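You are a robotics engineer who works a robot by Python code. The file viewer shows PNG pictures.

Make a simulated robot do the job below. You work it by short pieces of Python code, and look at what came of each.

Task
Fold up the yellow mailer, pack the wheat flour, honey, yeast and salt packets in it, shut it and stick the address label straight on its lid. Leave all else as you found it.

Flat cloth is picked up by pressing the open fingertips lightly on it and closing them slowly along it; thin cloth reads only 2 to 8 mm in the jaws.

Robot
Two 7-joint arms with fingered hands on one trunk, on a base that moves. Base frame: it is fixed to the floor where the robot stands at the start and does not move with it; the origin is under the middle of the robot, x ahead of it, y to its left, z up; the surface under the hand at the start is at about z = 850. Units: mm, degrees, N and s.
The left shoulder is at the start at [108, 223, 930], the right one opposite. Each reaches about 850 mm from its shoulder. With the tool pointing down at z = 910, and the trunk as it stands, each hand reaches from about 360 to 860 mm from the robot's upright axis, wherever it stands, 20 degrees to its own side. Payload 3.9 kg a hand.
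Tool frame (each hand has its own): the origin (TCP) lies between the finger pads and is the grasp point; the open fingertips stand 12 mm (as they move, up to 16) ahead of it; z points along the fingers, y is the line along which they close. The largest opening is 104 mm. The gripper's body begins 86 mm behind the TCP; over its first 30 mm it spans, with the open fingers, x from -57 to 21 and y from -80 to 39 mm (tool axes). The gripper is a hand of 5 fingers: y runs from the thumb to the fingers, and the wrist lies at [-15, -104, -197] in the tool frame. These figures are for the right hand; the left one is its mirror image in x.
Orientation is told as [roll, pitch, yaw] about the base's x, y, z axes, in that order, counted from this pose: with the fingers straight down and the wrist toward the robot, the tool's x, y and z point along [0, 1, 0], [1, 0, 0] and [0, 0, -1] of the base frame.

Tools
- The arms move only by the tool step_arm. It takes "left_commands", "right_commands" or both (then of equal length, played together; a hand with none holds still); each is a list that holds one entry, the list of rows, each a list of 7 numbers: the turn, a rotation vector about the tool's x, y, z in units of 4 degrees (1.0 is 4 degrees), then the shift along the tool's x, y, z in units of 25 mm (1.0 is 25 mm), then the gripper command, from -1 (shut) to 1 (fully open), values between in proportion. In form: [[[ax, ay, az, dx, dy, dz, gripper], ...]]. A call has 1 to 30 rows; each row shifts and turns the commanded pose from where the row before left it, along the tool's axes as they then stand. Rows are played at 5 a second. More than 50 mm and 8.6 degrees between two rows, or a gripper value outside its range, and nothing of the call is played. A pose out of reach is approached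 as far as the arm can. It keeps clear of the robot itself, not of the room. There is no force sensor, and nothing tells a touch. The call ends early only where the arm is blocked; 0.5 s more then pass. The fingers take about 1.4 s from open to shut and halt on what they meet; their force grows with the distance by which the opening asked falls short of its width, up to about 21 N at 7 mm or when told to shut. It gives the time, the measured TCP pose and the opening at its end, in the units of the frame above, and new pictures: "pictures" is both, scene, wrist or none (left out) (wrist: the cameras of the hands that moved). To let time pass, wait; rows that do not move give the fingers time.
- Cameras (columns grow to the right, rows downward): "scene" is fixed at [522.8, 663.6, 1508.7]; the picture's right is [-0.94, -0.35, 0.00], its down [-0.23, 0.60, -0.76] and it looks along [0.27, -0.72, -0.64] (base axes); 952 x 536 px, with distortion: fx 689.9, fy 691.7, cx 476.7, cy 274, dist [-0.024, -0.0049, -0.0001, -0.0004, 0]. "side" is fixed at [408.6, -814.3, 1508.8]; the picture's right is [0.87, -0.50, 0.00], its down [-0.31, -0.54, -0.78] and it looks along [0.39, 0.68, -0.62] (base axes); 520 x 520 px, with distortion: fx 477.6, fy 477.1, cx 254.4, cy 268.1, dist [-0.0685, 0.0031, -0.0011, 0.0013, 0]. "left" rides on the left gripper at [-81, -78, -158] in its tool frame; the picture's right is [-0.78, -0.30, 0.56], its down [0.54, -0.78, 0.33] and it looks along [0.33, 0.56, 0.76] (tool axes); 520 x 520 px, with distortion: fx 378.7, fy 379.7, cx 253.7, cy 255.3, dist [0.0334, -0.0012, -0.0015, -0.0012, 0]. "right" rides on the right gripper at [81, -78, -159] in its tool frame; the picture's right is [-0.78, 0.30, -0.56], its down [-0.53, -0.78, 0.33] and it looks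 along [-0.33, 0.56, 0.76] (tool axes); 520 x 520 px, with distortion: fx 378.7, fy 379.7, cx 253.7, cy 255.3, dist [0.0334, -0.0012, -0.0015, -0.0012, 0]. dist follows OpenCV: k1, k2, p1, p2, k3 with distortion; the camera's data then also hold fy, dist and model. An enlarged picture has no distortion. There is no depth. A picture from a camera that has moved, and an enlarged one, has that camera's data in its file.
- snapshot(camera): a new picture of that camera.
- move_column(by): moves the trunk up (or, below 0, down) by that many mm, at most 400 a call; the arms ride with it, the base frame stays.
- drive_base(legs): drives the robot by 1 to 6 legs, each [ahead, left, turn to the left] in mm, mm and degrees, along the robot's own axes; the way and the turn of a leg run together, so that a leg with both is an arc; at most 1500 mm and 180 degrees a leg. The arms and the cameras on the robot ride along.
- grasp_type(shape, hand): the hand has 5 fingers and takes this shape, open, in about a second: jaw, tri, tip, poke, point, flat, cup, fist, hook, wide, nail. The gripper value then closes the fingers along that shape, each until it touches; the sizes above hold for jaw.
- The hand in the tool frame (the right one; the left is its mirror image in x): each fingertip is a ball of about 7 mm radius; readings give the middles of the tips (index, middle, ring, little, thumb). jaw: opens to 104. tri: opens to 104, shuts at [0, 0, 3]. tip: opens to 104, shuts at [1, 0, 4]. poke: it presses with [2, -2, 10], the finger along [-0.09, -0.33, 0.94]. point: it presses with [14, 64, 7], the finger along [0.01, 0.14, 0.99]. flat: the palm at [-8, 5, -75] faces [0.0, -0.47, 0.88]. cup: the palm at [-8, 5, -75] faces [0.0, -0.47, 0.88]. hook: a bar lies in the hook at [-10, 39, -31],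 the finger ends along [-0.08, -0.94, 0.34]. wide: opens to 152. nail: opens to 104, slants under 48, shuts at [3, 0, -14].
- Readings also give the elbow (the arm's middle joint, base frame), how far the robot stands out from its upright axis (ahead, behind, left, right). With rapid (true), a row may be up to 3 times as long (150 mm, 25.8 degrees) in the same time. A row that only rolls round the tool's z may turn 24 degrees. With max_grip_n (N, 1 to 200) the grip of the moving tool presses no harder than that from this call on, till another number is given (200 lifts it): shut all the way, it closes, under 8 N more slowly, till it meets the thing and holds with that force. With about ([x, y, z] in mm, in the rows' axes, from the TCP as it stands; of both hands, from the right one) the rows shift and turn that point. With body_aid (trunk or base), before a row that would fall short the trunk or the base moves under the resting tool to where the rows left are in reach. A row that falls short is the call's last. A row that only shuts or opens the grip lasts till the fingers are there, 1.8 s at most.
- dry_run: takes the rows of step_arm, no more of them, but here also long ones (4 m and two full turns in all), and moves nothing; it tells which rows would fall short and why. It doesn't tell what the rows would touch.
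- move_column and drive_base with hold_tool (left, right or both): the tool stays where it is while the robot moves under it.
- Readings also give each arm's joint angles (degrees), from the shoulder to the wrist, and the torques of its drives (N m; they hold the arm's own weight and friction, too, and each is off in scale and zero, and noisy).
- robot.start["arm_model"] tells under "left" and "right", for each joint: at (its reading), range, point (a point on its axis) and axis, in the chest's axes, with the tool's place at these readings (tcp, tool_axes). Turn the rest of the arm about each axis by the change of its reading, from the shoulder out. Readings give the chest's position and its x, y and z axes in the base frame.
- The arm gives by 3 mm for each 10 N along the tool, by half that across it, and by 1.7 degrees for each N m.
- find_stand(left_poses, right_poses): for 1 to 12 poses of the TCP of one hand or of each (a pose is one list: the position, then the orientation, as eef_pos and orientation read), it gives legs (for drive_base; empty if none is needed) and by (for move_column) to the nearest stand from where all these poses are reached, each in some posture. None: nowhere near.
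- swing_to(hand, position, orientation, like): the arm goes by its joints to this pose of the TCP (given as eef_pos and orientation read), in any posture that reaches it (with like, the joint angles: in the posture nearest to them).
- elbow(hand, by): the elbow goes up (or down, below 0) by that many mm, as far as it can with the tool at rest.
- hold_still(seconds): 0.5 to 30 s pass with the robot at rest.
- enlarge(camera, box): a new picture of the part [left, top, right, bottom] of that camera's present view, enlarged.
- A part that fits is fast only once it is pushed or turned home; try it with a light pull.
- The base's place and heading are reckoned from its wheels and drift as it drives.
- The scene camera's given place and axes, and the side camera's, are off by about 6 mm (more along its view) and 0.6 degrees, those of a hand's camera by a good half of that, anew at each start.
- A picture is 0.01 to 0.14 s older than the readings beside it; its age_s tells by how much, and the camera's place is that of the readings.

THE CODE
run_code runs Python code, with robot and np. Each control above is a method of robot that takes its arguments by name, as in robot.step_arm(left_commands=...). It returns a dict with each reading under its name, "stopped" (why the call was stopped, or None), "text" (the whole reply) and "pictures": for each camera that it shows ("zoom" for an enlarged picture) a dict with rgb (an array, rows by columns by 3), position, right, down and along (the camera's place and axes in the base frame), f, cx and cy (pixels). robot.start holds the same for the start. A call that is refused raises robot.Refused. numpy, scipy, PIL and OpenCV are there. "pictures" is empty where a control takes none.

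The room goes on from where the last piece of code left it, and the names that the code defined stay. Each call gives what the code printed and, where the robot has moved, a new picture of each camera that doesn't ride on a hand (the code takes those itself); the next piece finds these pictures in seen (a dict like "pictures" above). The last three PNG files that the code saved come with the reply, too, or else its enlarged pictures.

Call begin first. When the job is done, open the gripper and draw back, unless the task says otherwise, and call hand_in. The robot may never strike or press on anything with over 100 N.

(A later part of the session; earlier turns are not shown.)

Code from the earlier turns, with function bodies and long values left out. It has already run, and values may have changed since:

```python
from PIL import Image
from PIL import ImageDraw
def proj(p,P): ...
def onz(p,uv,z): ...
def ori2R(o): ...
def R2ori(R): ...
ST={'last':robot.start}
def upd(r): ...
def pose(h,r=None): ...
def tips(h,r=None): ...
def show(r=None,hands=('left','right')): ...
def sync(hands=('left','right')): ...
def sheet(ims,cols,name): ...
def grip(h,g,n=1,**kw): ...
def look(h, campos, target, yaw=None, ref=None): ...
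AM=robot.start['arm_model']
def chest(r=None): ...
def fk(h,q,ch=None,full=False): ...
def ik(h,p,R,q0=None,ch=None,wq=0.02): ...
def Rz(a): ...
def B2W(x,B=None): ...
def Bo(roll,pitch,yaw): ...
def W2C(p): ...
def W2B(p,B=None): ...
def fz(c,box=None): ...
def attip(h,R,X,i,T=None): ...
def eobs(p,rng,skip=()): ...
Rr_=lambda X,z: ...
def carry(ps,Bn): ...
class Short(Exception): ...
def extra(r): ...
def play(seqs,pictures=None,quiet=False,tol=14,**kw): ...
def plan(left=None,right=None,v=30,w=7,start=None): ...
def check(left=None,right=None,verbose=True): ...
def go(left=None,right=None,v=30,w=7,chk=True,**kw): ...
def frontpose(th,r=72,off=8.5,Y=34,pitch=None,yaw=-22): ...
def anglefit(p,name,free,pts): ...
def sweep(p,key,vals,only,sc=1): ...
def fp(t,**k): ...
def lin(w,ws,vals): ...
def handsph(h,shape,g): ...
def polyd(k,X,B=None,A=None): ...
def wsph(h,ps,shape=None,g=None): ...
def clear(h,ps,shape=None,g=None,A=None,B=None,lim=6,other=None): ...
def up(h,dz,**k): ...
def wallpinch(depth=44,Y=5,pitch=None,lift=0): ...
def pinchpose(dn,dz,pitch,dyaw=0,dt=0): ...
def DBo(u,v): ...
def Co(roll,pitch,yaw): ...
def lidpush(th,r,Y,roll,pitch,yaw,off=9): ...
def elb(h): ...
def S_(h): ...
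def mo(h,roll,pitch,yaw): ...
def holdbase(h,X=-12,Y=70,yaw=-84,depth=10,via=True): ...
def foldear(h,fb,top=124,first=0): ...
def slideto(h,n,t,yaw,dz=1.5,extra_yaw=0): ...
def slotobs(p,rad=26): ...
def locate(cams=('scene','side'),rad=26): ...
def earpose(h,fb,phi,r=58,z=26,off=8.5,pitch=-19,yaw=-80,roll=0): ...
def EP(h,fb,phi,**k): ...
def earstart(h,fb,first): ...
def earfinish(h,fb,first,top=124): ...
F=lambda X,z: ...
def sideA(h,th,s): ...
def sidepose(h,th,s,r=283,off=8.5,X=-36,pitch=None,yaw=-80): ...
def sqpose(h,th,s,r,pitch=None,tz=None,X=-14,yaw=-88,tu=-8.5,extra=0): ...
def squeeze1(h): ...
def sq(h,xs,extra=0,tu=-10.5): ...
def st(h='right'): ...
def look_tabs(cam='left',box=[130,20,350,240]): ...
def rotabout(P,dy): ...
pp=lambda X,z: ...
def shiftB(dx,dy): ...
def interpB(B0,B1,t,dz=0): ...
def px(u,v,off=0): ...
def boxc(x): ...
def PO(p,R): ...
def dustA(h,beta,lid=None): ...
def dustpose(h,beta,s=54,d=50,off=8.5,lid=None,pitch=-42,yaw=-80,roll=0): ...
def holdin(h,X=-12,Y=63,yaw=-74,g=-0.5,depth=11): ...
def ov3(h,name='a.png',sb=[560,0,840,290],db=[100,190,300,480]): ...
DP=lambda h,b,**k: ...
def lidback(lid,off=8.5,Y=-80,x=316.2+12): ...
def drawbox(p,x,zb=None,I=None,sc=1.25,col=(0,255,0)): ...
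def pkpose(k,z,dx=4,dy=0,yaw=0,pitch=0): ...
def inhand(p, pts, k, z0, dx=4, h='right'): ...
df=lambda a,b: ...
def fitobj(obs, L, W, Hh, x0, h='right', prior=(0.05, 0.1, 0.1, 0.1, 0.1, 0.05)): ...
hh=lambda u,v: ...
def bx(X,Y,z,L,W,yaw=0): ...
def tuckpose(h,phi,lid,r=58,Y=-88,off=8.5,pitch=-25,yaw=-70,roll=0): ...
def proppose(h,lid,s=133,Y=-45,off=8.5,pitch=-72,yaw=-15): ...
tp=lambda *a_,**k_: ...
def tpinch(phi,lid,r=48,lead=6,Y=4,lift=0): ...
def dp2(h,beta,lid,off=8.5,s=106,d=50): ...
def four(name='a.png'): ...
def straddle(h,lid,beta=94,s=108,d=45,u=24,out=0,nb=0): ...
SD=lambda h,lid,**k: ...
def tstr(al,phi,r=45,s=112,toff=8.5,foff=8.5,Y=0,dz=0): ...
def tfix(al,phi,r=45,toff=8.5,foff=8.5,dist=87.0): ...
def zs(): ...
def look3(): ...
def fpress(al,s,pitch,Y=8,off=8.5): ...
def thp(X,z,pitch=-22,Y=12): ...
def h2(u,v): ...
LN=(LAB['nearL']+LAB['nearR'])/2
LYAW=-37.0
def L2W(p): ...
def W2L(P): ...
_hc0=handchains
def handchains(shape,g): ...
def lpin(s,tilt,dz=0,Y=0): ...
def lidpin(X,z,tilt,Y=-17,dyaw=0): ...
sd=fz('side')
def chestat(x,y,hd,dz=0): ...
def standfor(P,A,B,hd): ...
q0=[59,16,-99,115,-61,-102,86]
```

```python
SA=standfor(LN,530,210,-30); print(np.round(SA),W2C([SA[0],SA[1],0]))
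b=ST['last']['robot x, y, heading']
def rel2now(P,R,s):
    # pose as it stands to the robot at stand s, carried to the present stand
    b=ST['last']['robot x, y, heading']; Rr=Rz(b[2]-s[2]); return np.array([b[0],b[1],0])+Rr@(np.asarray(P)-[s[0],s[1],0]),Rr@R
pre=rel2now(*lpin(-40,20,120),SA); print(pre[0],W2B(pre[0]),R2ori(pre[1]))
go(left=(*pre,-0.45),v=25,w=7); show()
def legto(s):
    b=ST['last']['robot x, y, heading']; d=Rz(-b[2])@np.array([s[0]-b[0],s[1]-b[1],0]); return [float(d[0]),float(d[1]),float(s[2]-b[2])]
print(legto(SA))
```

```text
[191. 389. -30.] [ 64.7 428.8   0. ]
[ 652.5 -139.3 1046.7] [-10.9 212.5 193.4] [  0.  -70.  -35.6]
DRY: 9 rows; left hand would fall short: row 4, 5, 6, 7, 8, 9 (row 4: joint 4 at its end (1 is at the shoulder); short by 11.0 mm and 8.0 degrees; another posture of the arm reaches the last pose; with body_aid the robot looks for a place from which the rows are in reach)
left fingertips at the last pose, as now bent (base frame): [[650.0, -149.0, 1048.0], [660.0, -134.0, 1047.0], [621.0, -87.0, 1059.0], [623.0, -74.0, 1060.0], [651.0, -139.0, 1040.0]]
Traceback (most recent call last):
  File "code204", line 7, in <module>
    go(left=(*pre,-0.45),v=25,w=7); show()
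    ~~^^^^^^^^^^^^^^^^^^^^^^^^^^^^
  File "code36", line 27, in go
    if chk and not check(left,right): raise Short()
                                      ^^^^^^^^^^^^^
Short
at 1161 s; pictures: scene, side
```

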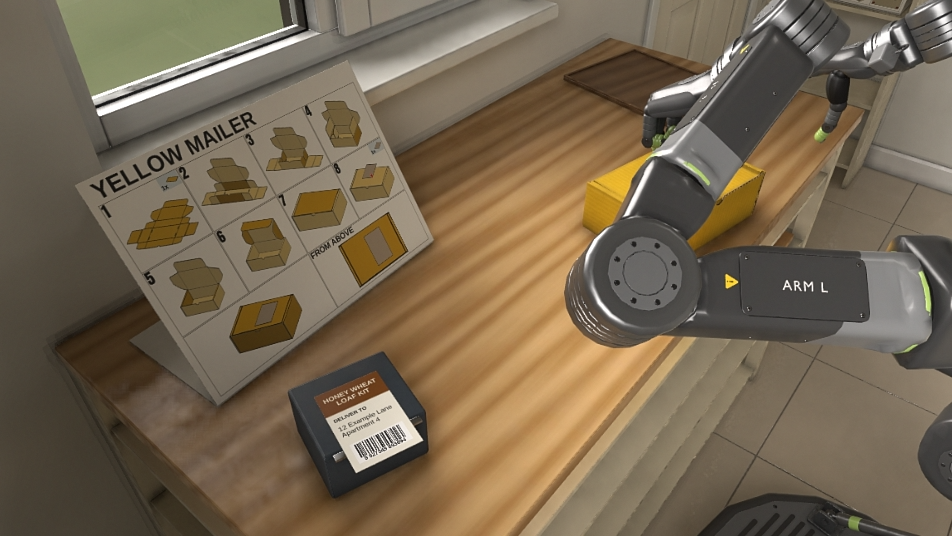

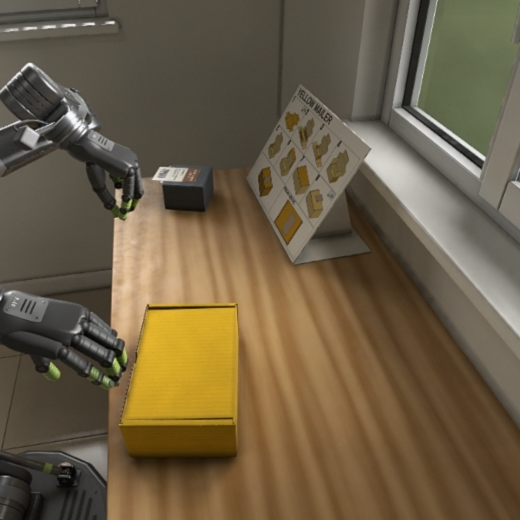

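```python
SA=standfor(LN,590,180,-30); print(np.round(SA),W2C([SA[0],SA[1],0]))
pre=rel2now(*lpin(-10,22,120),SA); print(W2C(pre[0]),W2B(pre[0]),R2ori(pre[1]))
mid=(pre[0]+[0,0,10],Rz(-32)@ori2R([0,-15,0]))
go(left=[mid,(*pre,-0.45)],v=25,w=7); show()
print(legto(SA))
```

```text
[154. 445. -30.] [ 12.5 470.9   0. ]
[ 745.8   14.3 1046.9] [ 78.4 177.5 193.6] [  0.  -68.  -35.6]
left atB [ 76.9 178.2 194.1] err [-1.4  0.7  0.5] 0.3 deg w 27.4
t 1164.9 stopped: None base [122.0, -95.3, -28.6] chest [117.0, -90.5, 1119.9]
  left [714.3, -210.6, 1047.4] [0.5, -68.1, -36.2] w 27.4 tri q [58.6, 55.2, -65.6, 122.8, -35.1, -55.0, 94.2] elb [529.8, 231.2, 1004.2]
  right [415.0, -377.8, 1042.3] [-0.1, -10.1, -27.6] w 71.4 jaw q [114.4, 42.5, -84.7, 138.3, 66.1, -95.0, 92.8] elb [156.1, -598.9, 1202.7]
Traceback (most recent call last):
  File "code205", line 5, in <module>
    print(legto(SA))
          ^^^^^
NameError: name 'legto' is not defined
at 1165 s; pictures: scene, side
```

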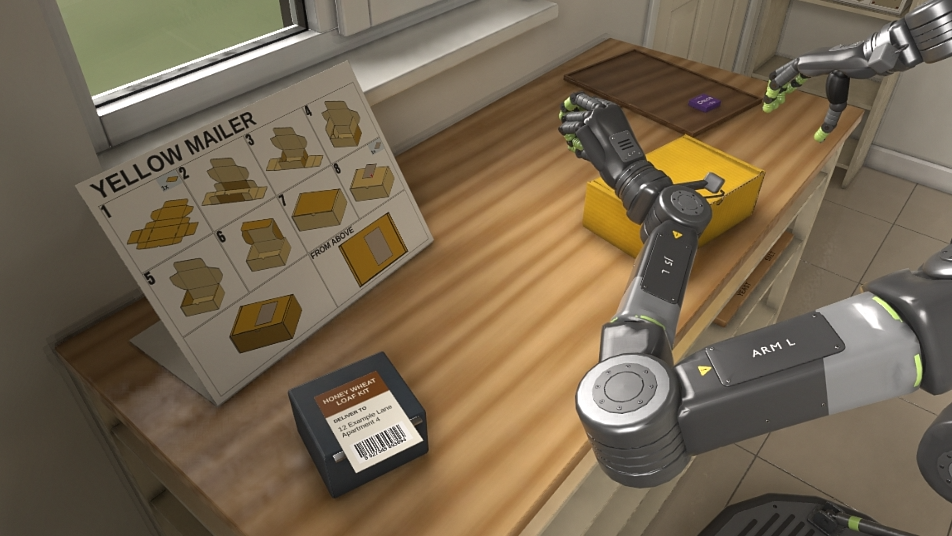

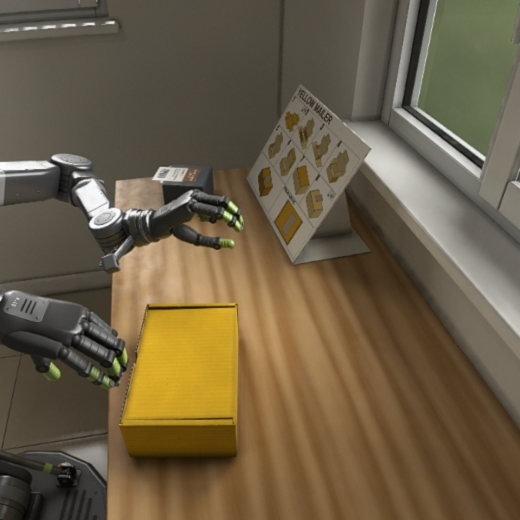

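```python
def legto(s):
    b=ST['last']['robot x, y, heading']; d=Rz(-b[2])@np.array([s[0]-b[0],s[1]-b[1],0]); return [float(d[0]),float(d[1]),float(s[2]-b[2])]
L=legto(SA); print(L)
r=upd(robot.drive_base(legs=[[L[0]*0.45,L[1]*0.3,0],[L[0]*0.55,L[1]*0.7,0]])); sync(); print(r['text'][:300]); show()
print(W2L(pose('left')[0]), W2C(pose('right')[0]))
```

```text
[-230.29437155606558, 489.9548878082851, -1.3999999999999986]
time: 1168.8
left_eef_pos: [748.9, 331.0, 1046.9]
left_orientation: [0.3, -68.1, -36.3]
left_width: 27.5
left_shape: tri
left_fingertips: [[-9.2, 21.2, 3.8], [8.0, 21.3, 3.7], [24.8, -6.5, -54.8], [35.9, -9.0, -62.2], [-0.2, -22.3, 2.4]]
left_joint angles: [58.6, 55.2, -65.6, 122.9, -35.1, -55.1, 94
t 1168.8 stopped: None base [155.6, 450.3, -28.9] chest [151.6, 453.7, 1121.3]
  left [748.9, 331.0, 1046.9] [0.3, -68.1, -36.3] w 27.5 tri q [58.6, 55.2, -65.6, 122.9, -35.1, -55.1, 94.1] elb [565.8, 774.2, 1004.8]
  right [450.9, 166.1, 1042.6] [0.0, -10.1, -27.7] w 71.4 jaw q [114.4, 42.4, -84.7, 138.2, 66.1, -95.0, 92.8] elb [188.2, -58.9, 1205.0]
[-20.2  16.1 121.4] [ 379.6  294.7 1042.6]
at 1169 s; pictures: scene, side
```

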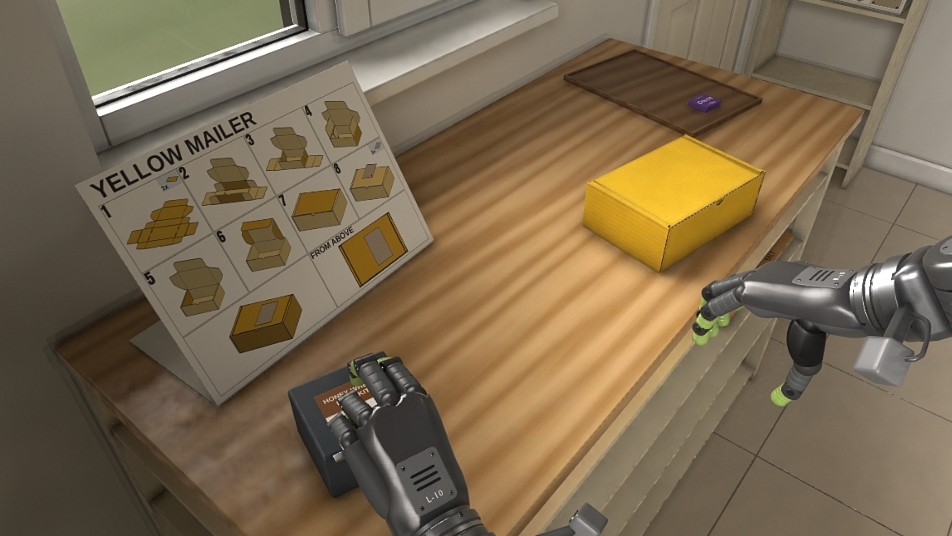

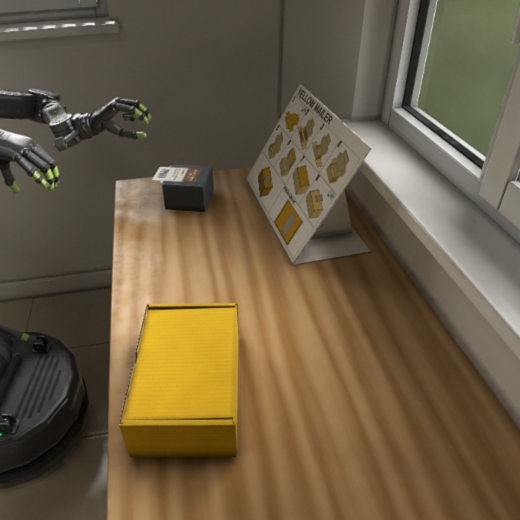

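```python
rp=look('right',L2W([-70,-230,110]),L2W([30,0,0]),ref=Rz(10)@ori2R([0,-20,0])); print(W2L(rp[0]),R2ori(rp[1]),W2C(rp[0]))
print(clear('right',rp,lim=60,other=wsph('left',lpin(14,16))))
print(check(right=rp), check(left=[lpin(-40,18,100),lpin(-40,17,10),lpin(-20,17,0),lpin(14,17,0)]))
```

```text
[  6.9 -86.7   2.9] [ 17.5 -32.3  35.2] [605.2 436.  928.4]
['thumb2-table 57', 'thumb3-table 45', 'index3-OTHER index2 26']
True True
at 1169 s; pictures: scene, side
```

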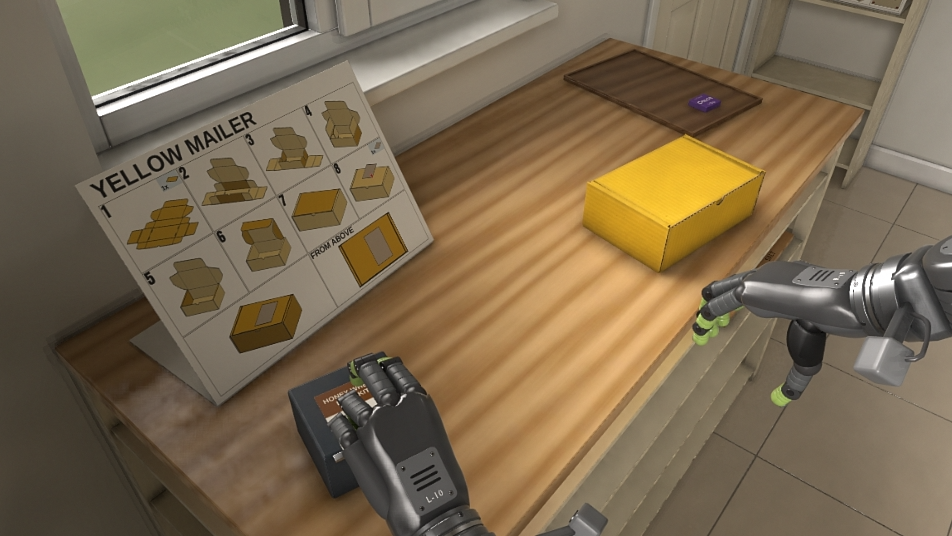

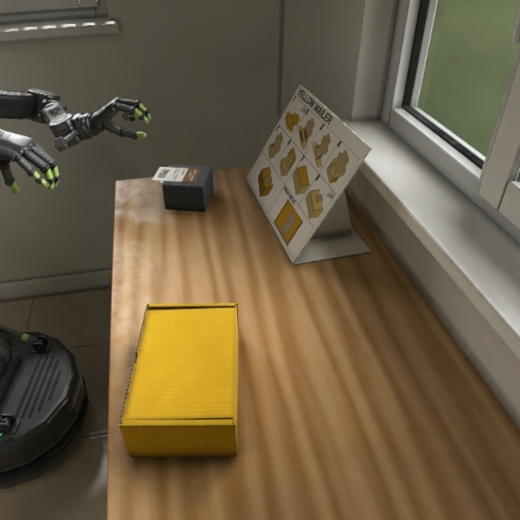

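```python
go(left=[lpin(-40,18,100),lpin(-35,17,10),lpin(-25,17,0)],v=20,w=5)
LC=lambda: np.array([L2W(p) for p in [(0,38,0),(0,-38,0),(114.3,-38,0),(114.3,38,0)]])
def lov(p,polys=(),pts=None,sc=1):
    I=Image.fromarray(np.asarray(p['rgb']).astype(np.uint8))
    if sc!=1: I=I.resize((int(I.width*sc),int(I.height*sc)),Image.BICUBIC)
    D=ImageDraw.Draw(I)
    for P in polys:
        uv=(proj(p,np.r_[P,P[:1]])+.5)*sc; D.line([tuple(u) for u in uv],fill=(255,0,0))
    if pts is not None:
        for X in pts:
            u,v=(proj(p,X[None])[0]+.5)*sc; rr=7*p['f']/((X-p['position'])@p['along'])*sc
            D.ellipse([u-rr,v-rr,u+rr,v+rr],outline=(0,255,255))
    return I
T3=lambda: tips('left')[[0,1,4]]
a=fz('scene',[290,360,470,530]); b=fz('side',[110,140,210,225]); c=fz('left')
sheet([lov(x,[LC()],T3()) for x in (a,b,c)],2,'a.png'); print(W2L(T3()))
```

```text
left atB [-155.1  659.5   73.5] err [0.3 0.4 0.2] 0.2 deg w 27.5
[[-18.5  -8.8  20.5]
 [-18.5   8.4  20.6]
 [-32.5   0.3 -20.7]]
at 1171 s; pictures: scene, side, a.png
```

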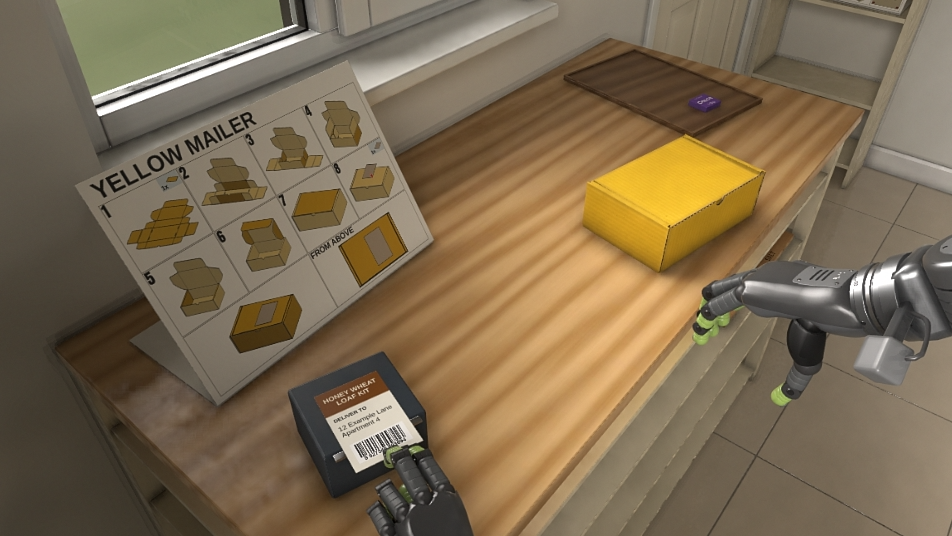

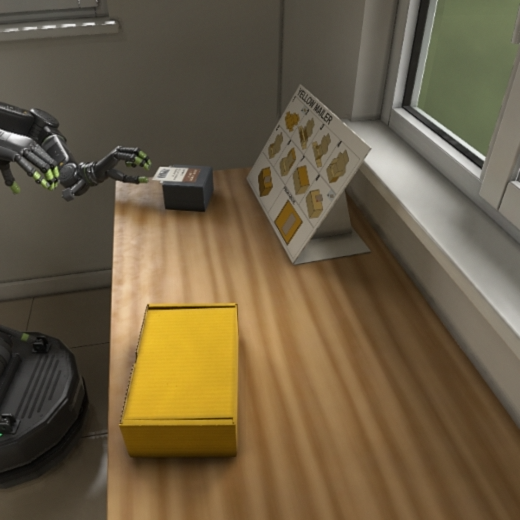

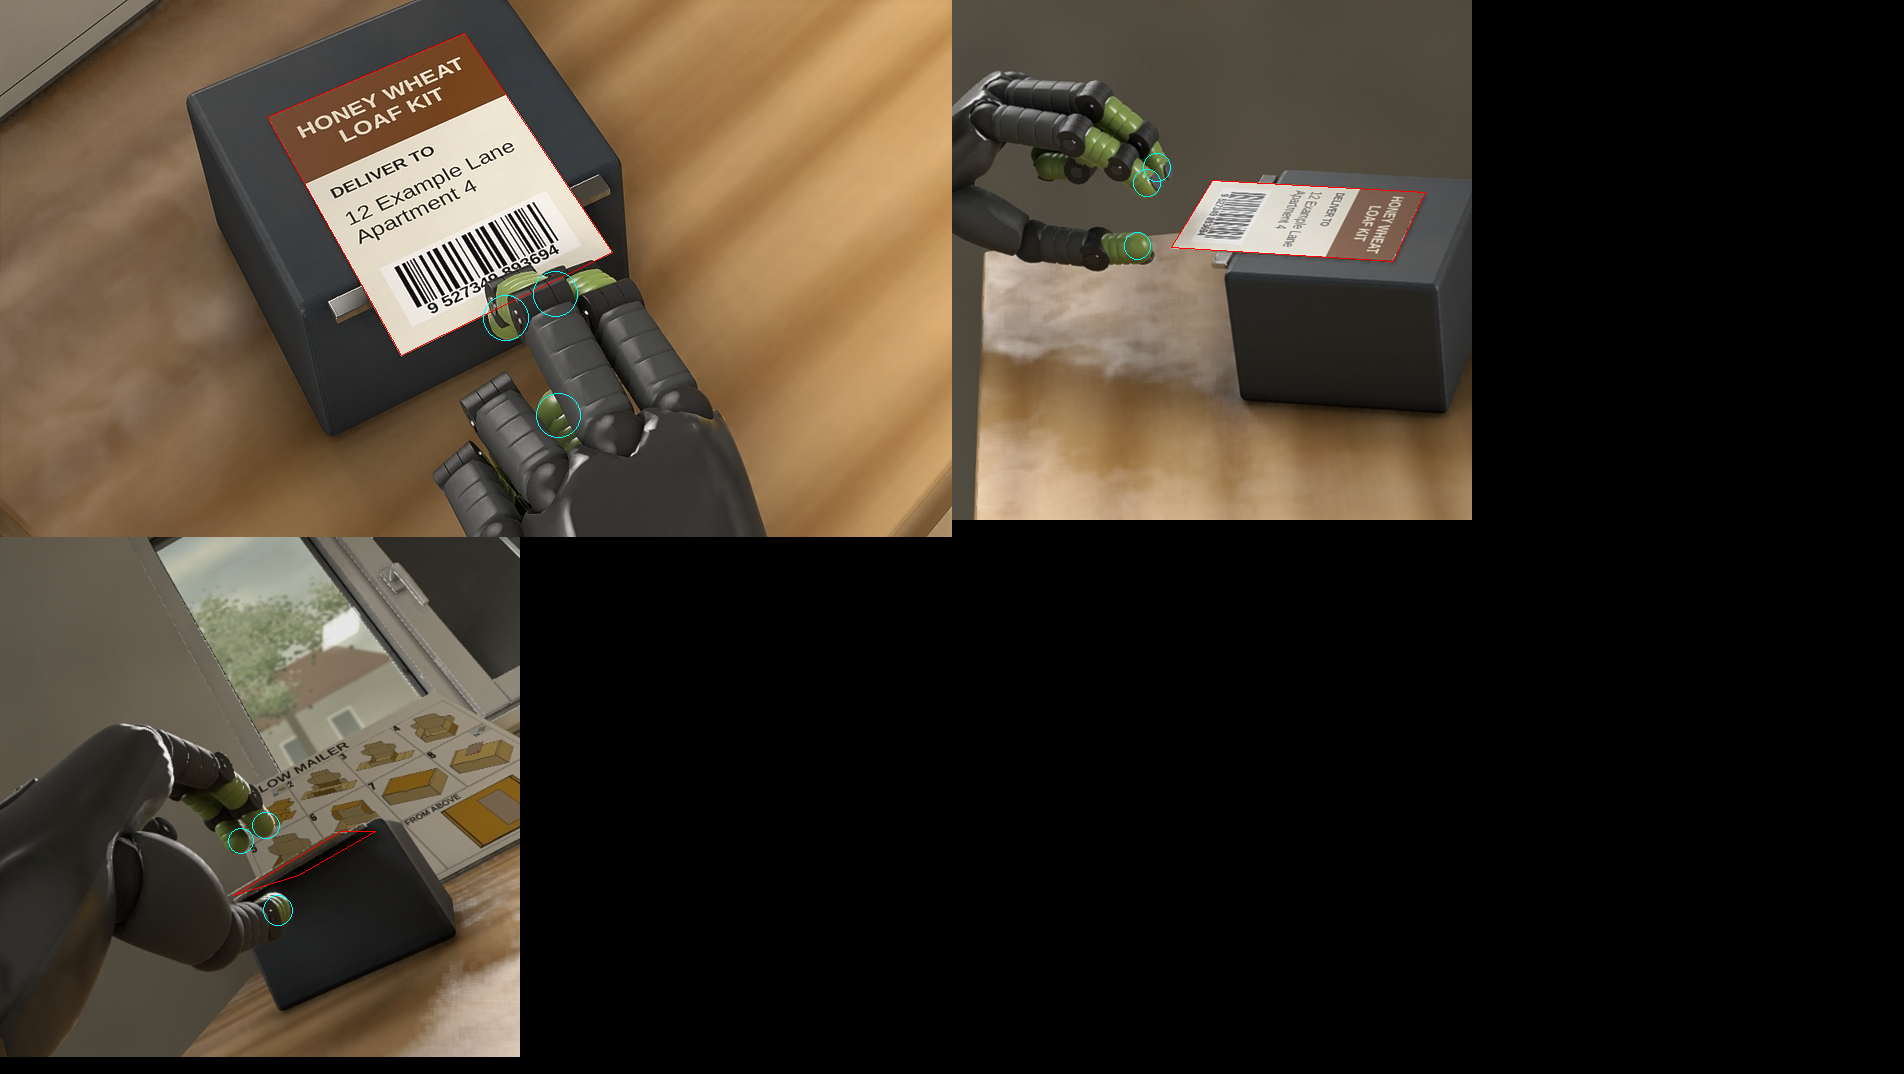

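```python
go(left=[lpin(0,15.5,0),lpin(14,15,0)],v=8,w=2)
grip('left',-0.8)
a=fz('scene',[290,360,470,530]); b=fz('side',[130,145,215,215]); c=fz('left',[170,200,420,450])
sheet([lov(x,[LC()],T3()) for x in (a,b,c)],2,'a.png'); print(W2L(T3()))
```

```text
left atB [-116.5  651.4   72.8] err [ 0.5 -1.5 -0.3] 0.4 deg w 27.5
[[ 17.6 -10.4  11.9]
 [ 17.7   7.6  11. ]
 [  9.4  -1.3 -14.4]]
at 1174 s; pictures: scene, side, a.png
```

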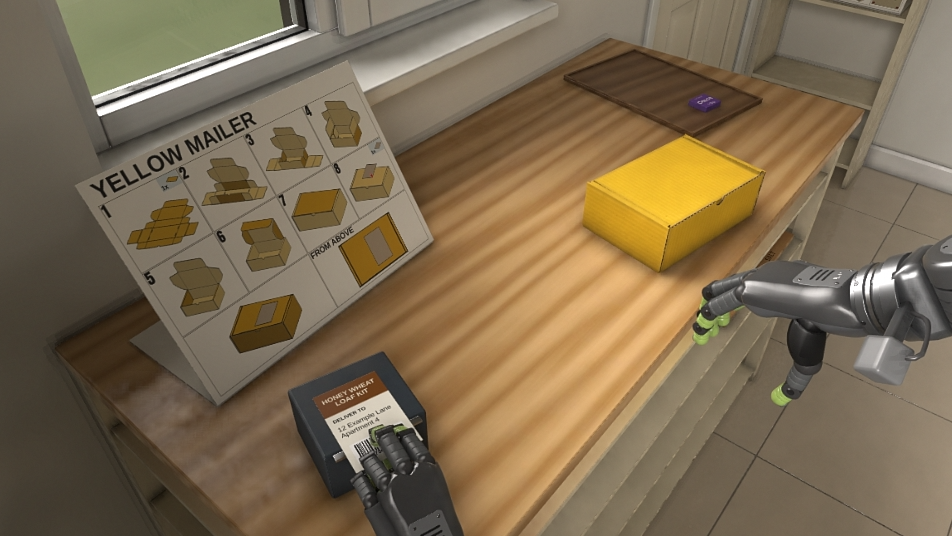

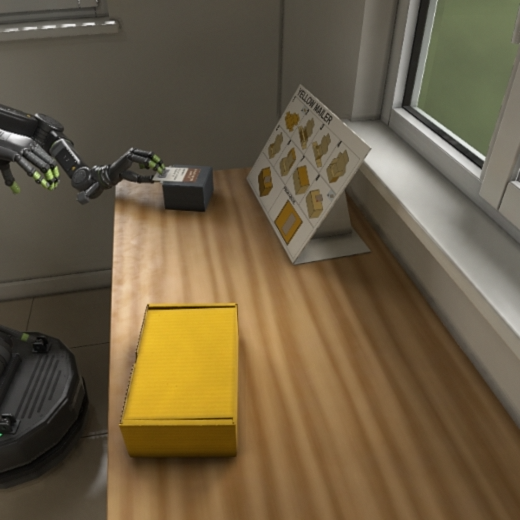

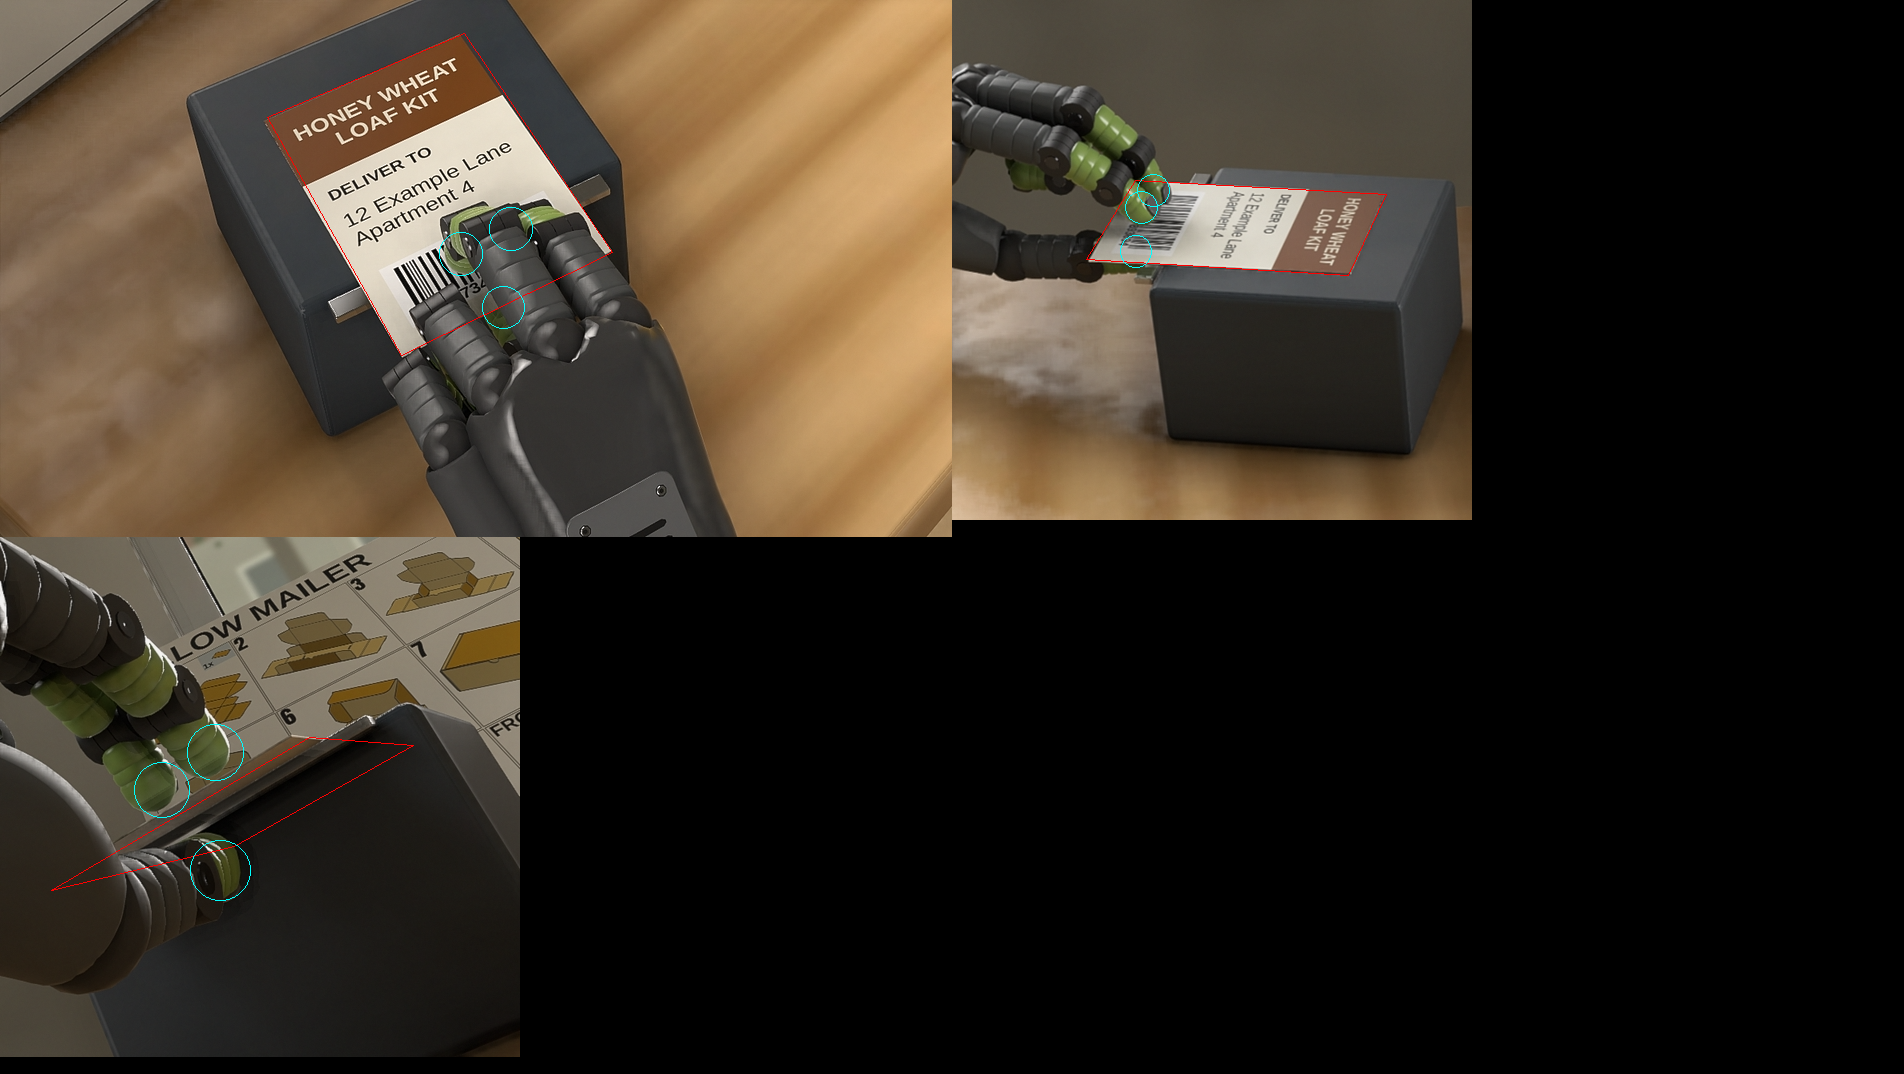

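```python
go(left=lpin(14,15,1.0),v=3)
grip('left',-1,max_grip_n=10); print(ST['last']['left_width'],ST['last']['left_fingertips'])
a=fz('scene',[290,360,470,530]); b=fz('side',[130,145,215,215]); c=fz('left',[170,200,420,450])
sheet([lov(x,[LC()],T3()) for x in (a,b,c)],2,'a.png'); print(W2L(T3()))
```

```text
left atB [-116.2  651.9   73.9] err [ 0.8 -1.  -0.2] 0.2 deg w 10.1
0.0 [[-8.1, 6.6, 3.7], [8.4, 6.9, 3.5], [25.0, -6.6, -58.4], [36.6, -8.0, -63.8], [-0.3, -6.2, 3.2]]
[[16.8 -8.6  6.8]
 [16.7  7.9  7.1]
 [12.9 -0.8 -5.4]]
at 1176 s; pictures: scene, side, a.png
```

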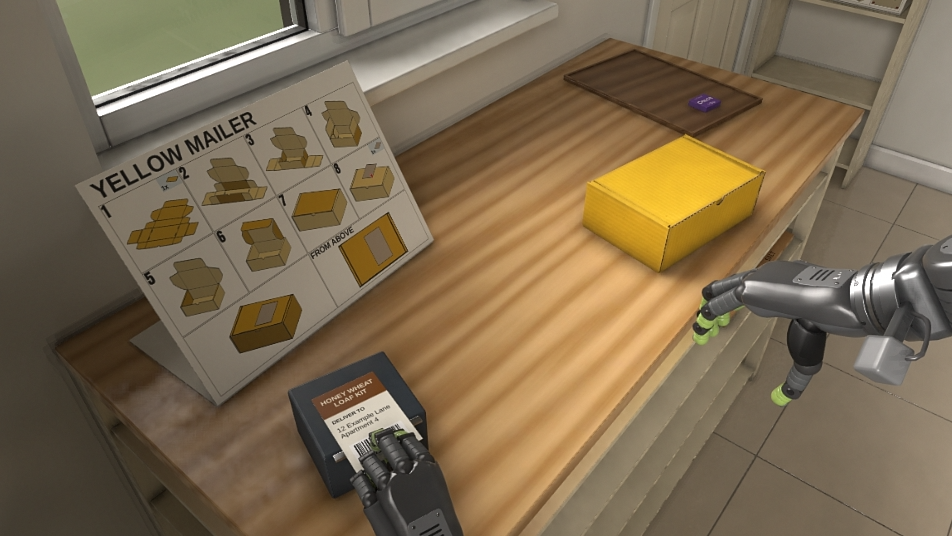

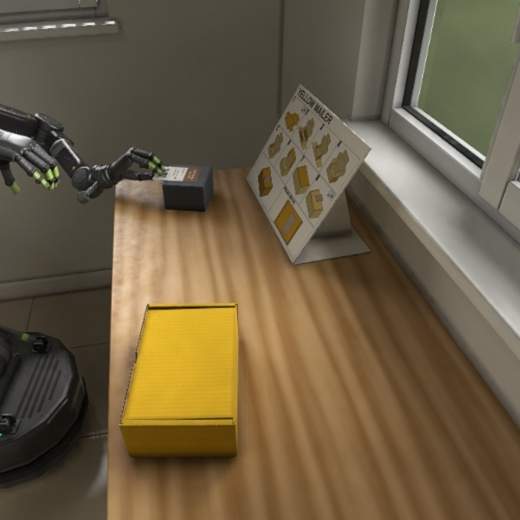

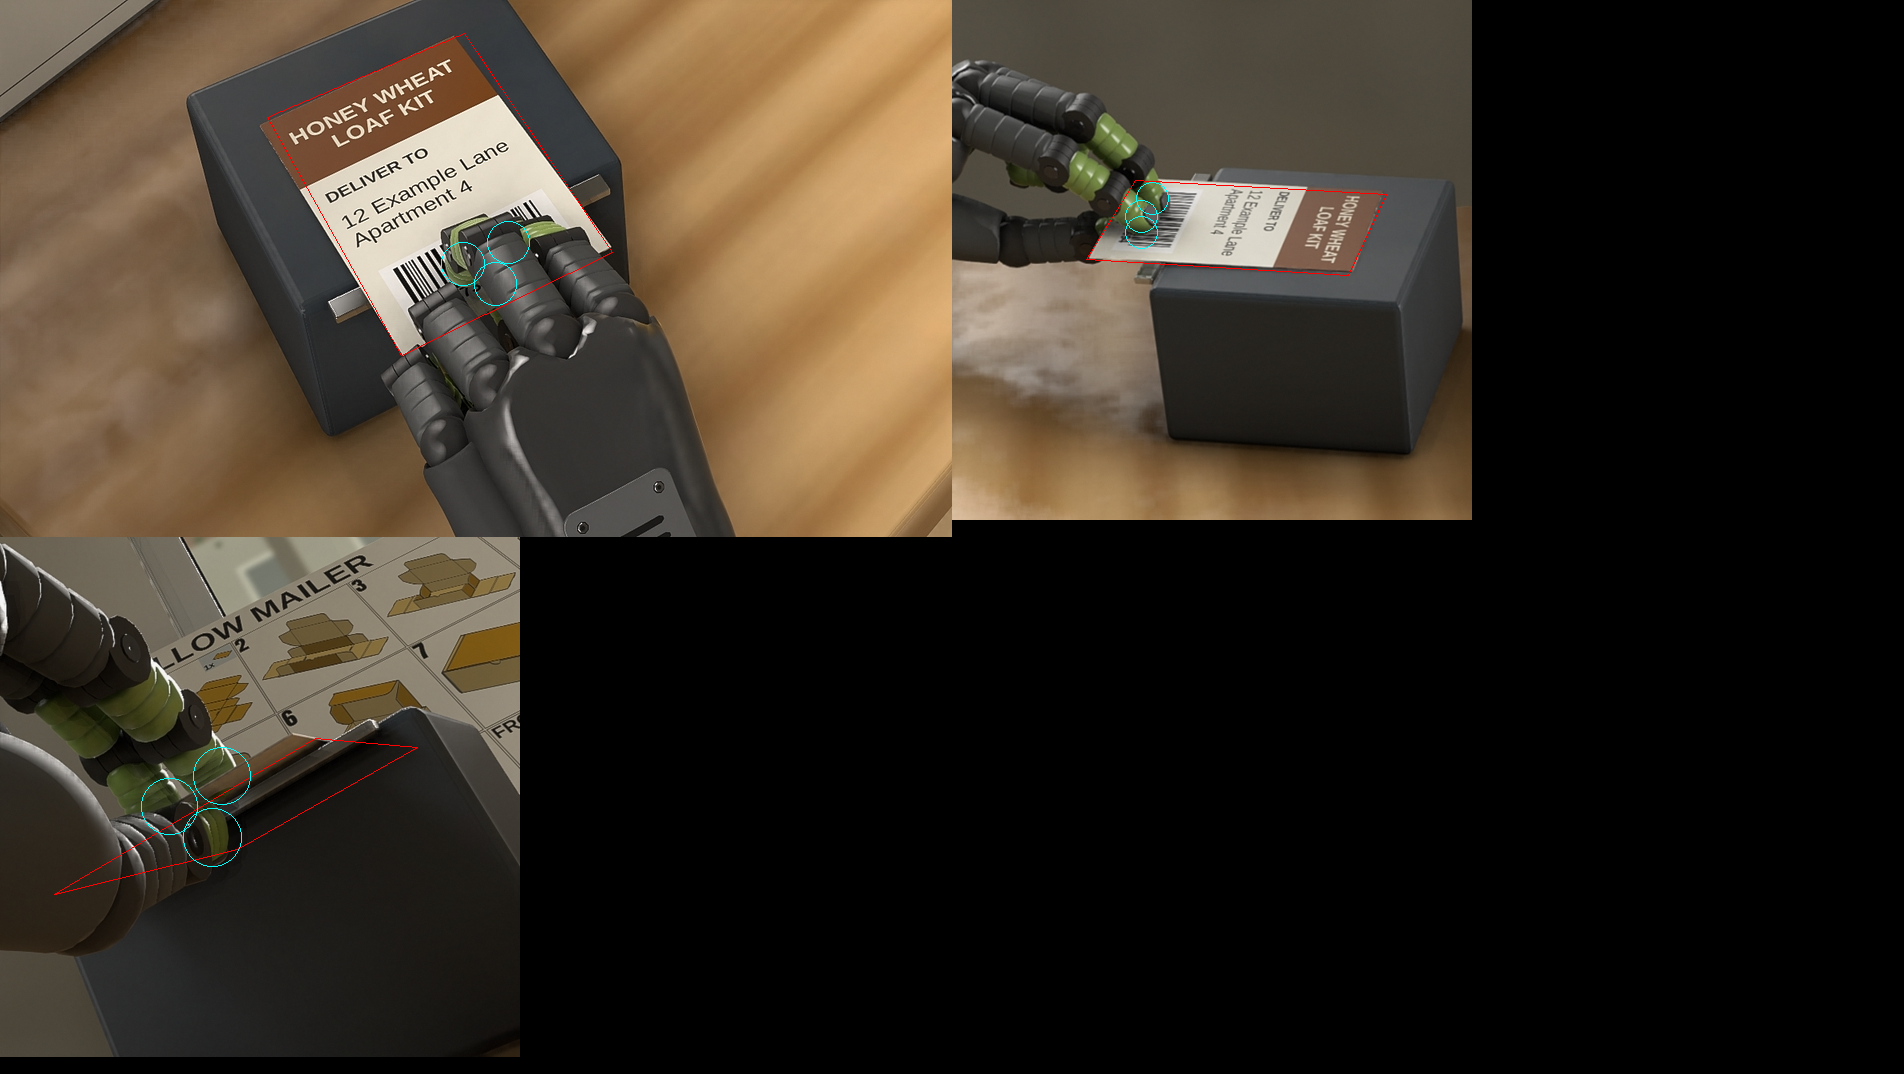

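```python
go(left=lpin(13,15,20),v=3)
a=fz('scene',[290,360,470,530]); b=fz('side',[130,135,215,215]); c=fz('left',[170,200,420,450])
sheet([lov(x,[LC()],T3()) for x in (a,b,c)],2,'a.png'); print(W2L(T3()),ST['last']['left_fingertips'])
```

```text
left atB [-117.8  652.8   92. ] err [ 0.2 -0.2 -1.1] 0.2 deg w 0.0
[[14.9 -8.2 25.2]
 [14.4  8.7 23.4]
 [11.6 -0.  14.5]] [[-8.1, 6.6, 3.7], [8.8, 4.7, 3.7], [24.4, -3.5, -66.2], [36.8, -6.0, -70.0], [0.1, -4.6, 3.3]]
at 1177 s; pictures: scene, side, a.png
```

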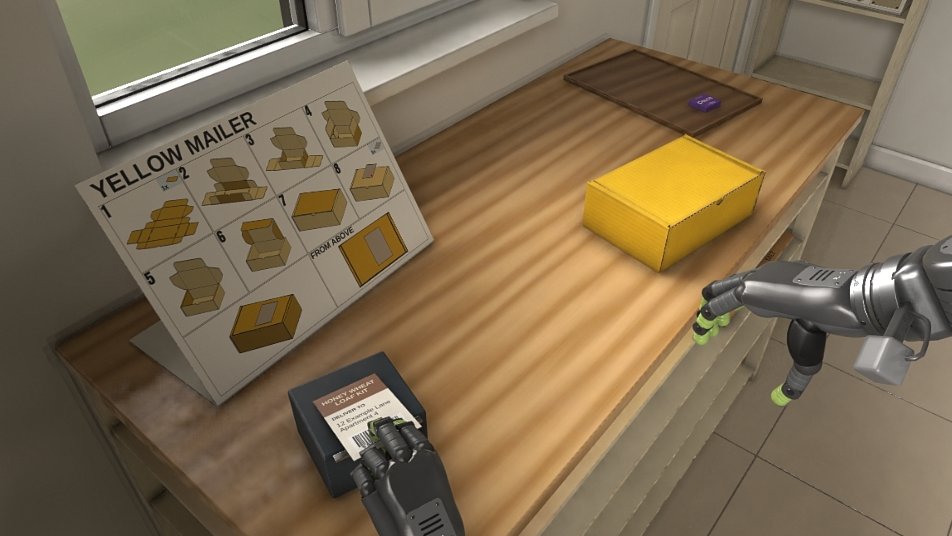

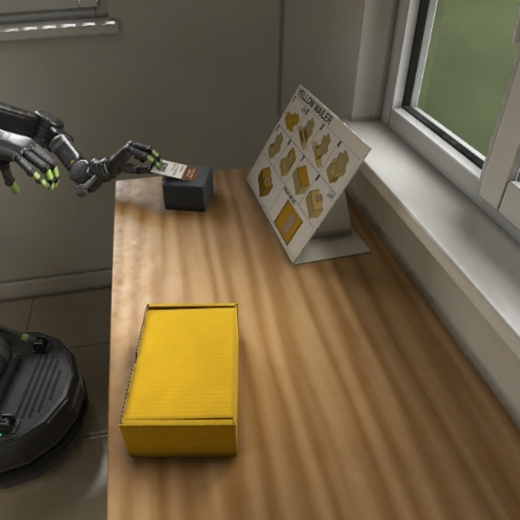

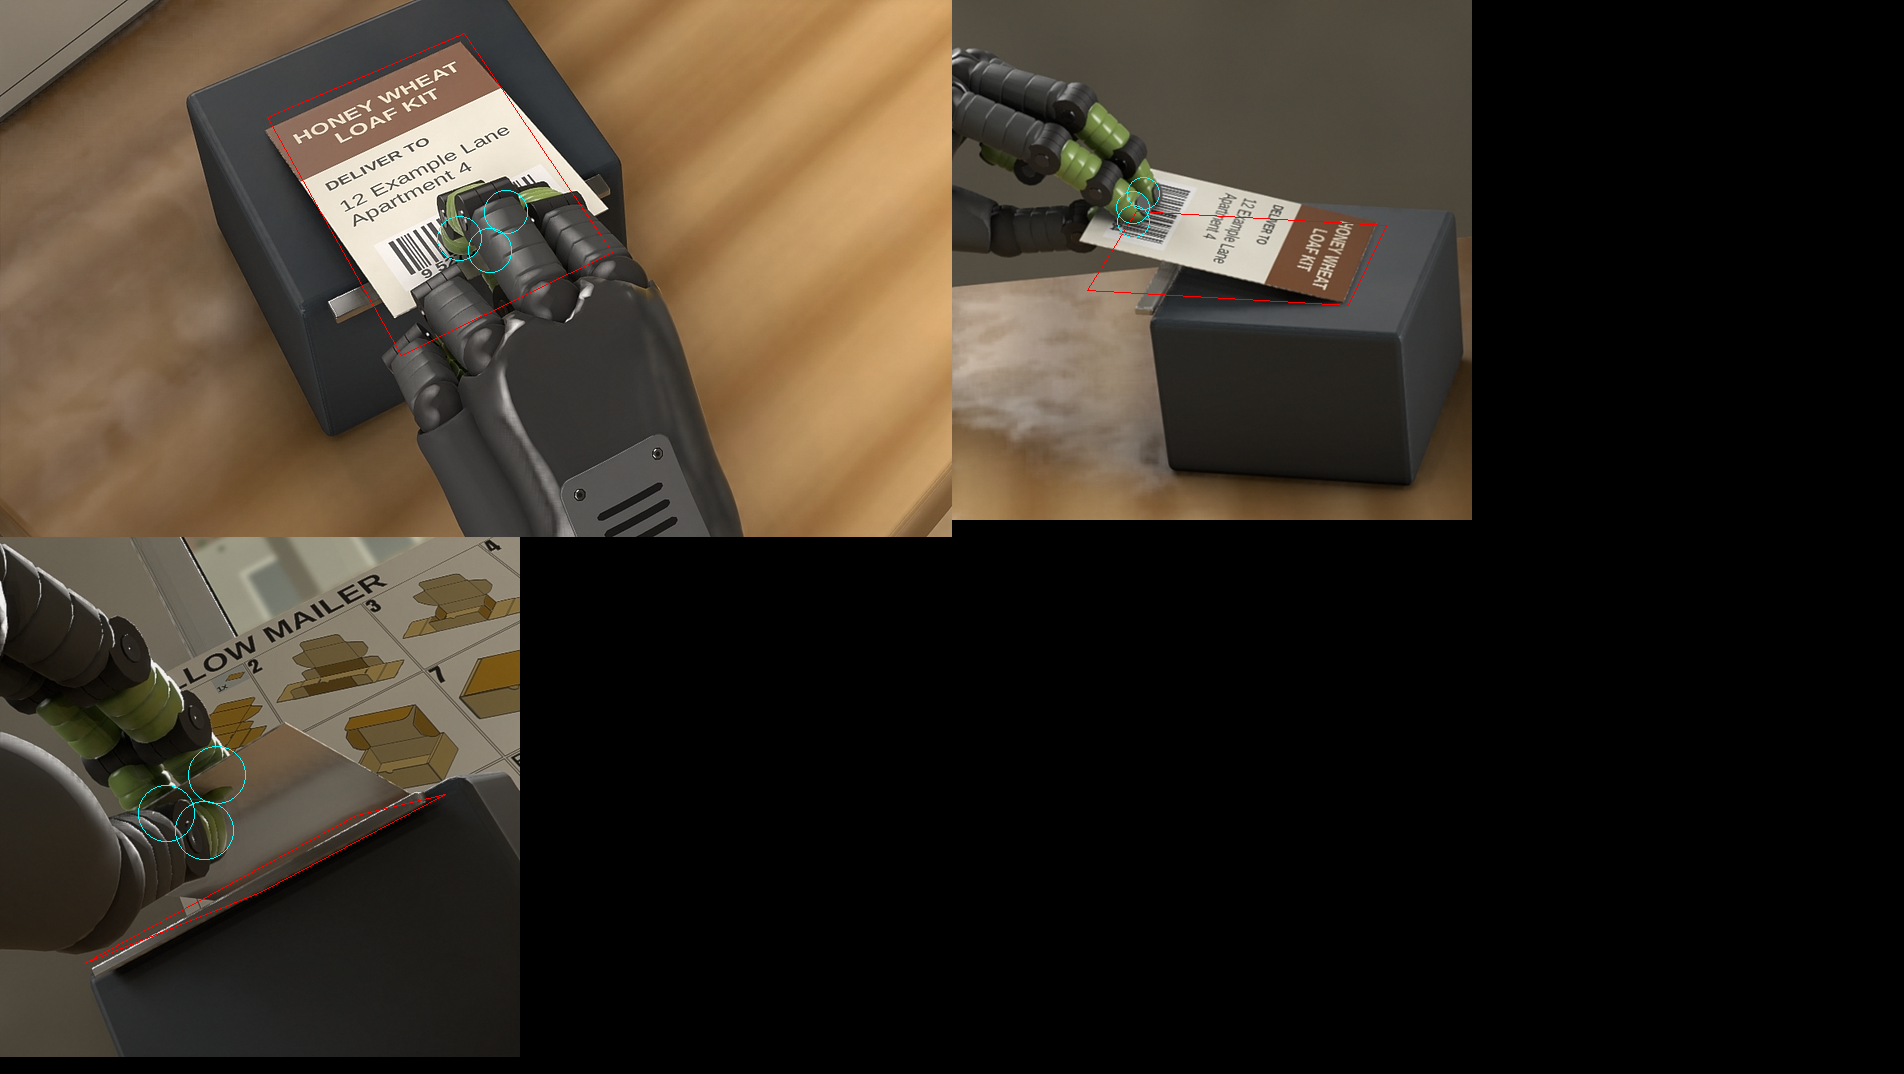

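```python
grip('left',-1,n=3,max_grip_n=5); print(ST['last']['left_fingertips'])
upd(robot.hold_still(seconds=1)); print(ST['last']['left_fingertips'])
go(left=lpin(13,15,55),v=4); print(ST['last']['left_fingertips'])
upd(robot.hold_still(seconds=1)); print(ST['last']['left_fingertips'])
a=fz('scene',[290,330,470,500]); b=fz('side',[130,125,215,205]); c=fz('left',[170,200,420,450])
sheet([lov(x,[],T3()) for x in (a,b,c)],2,'a.png'); print(W2L(T3()))
```

```text
[[-8.5, 5.6, 3.8], [8.9, 5.9, 4.2], [24.4, -3.6, -64.4], [36.8, -6.0, -70.0], [0.2, -6.4, 2.9]]
[[-8.5, 5.6, 3.8], [8.9, 5.9, 4.2], [24.4, -3.6, -64.4], [36.8, -6.0, -70.0], [0.2, -6.4, 2.9]]
left atB [-117.5  652.4  129.3] err [ 0.5 -0.6  1.2] 0.3 deg w 0.0
[[-8.8, 5.4, 4.3], [8.9, 5.9, 4.2], [24.6, -4.9, -63.6], [37.3, -5.8, -68.0], [0.2, -6.4, 2.9]]
[[-8.8, 5.4, 4.3], [8.9, 5.9, 4.2], [24.6, -4.9, -63.6], [37.3, -5.8, -68.0], [0.2, -6.4, 2.9]]
[[15.6 -9.6 60.9]
 [15.7  8.1 61.4]
 [11.1 -0.6 49.9]]
at 1183 s; pictures: scene, side, a.png
```

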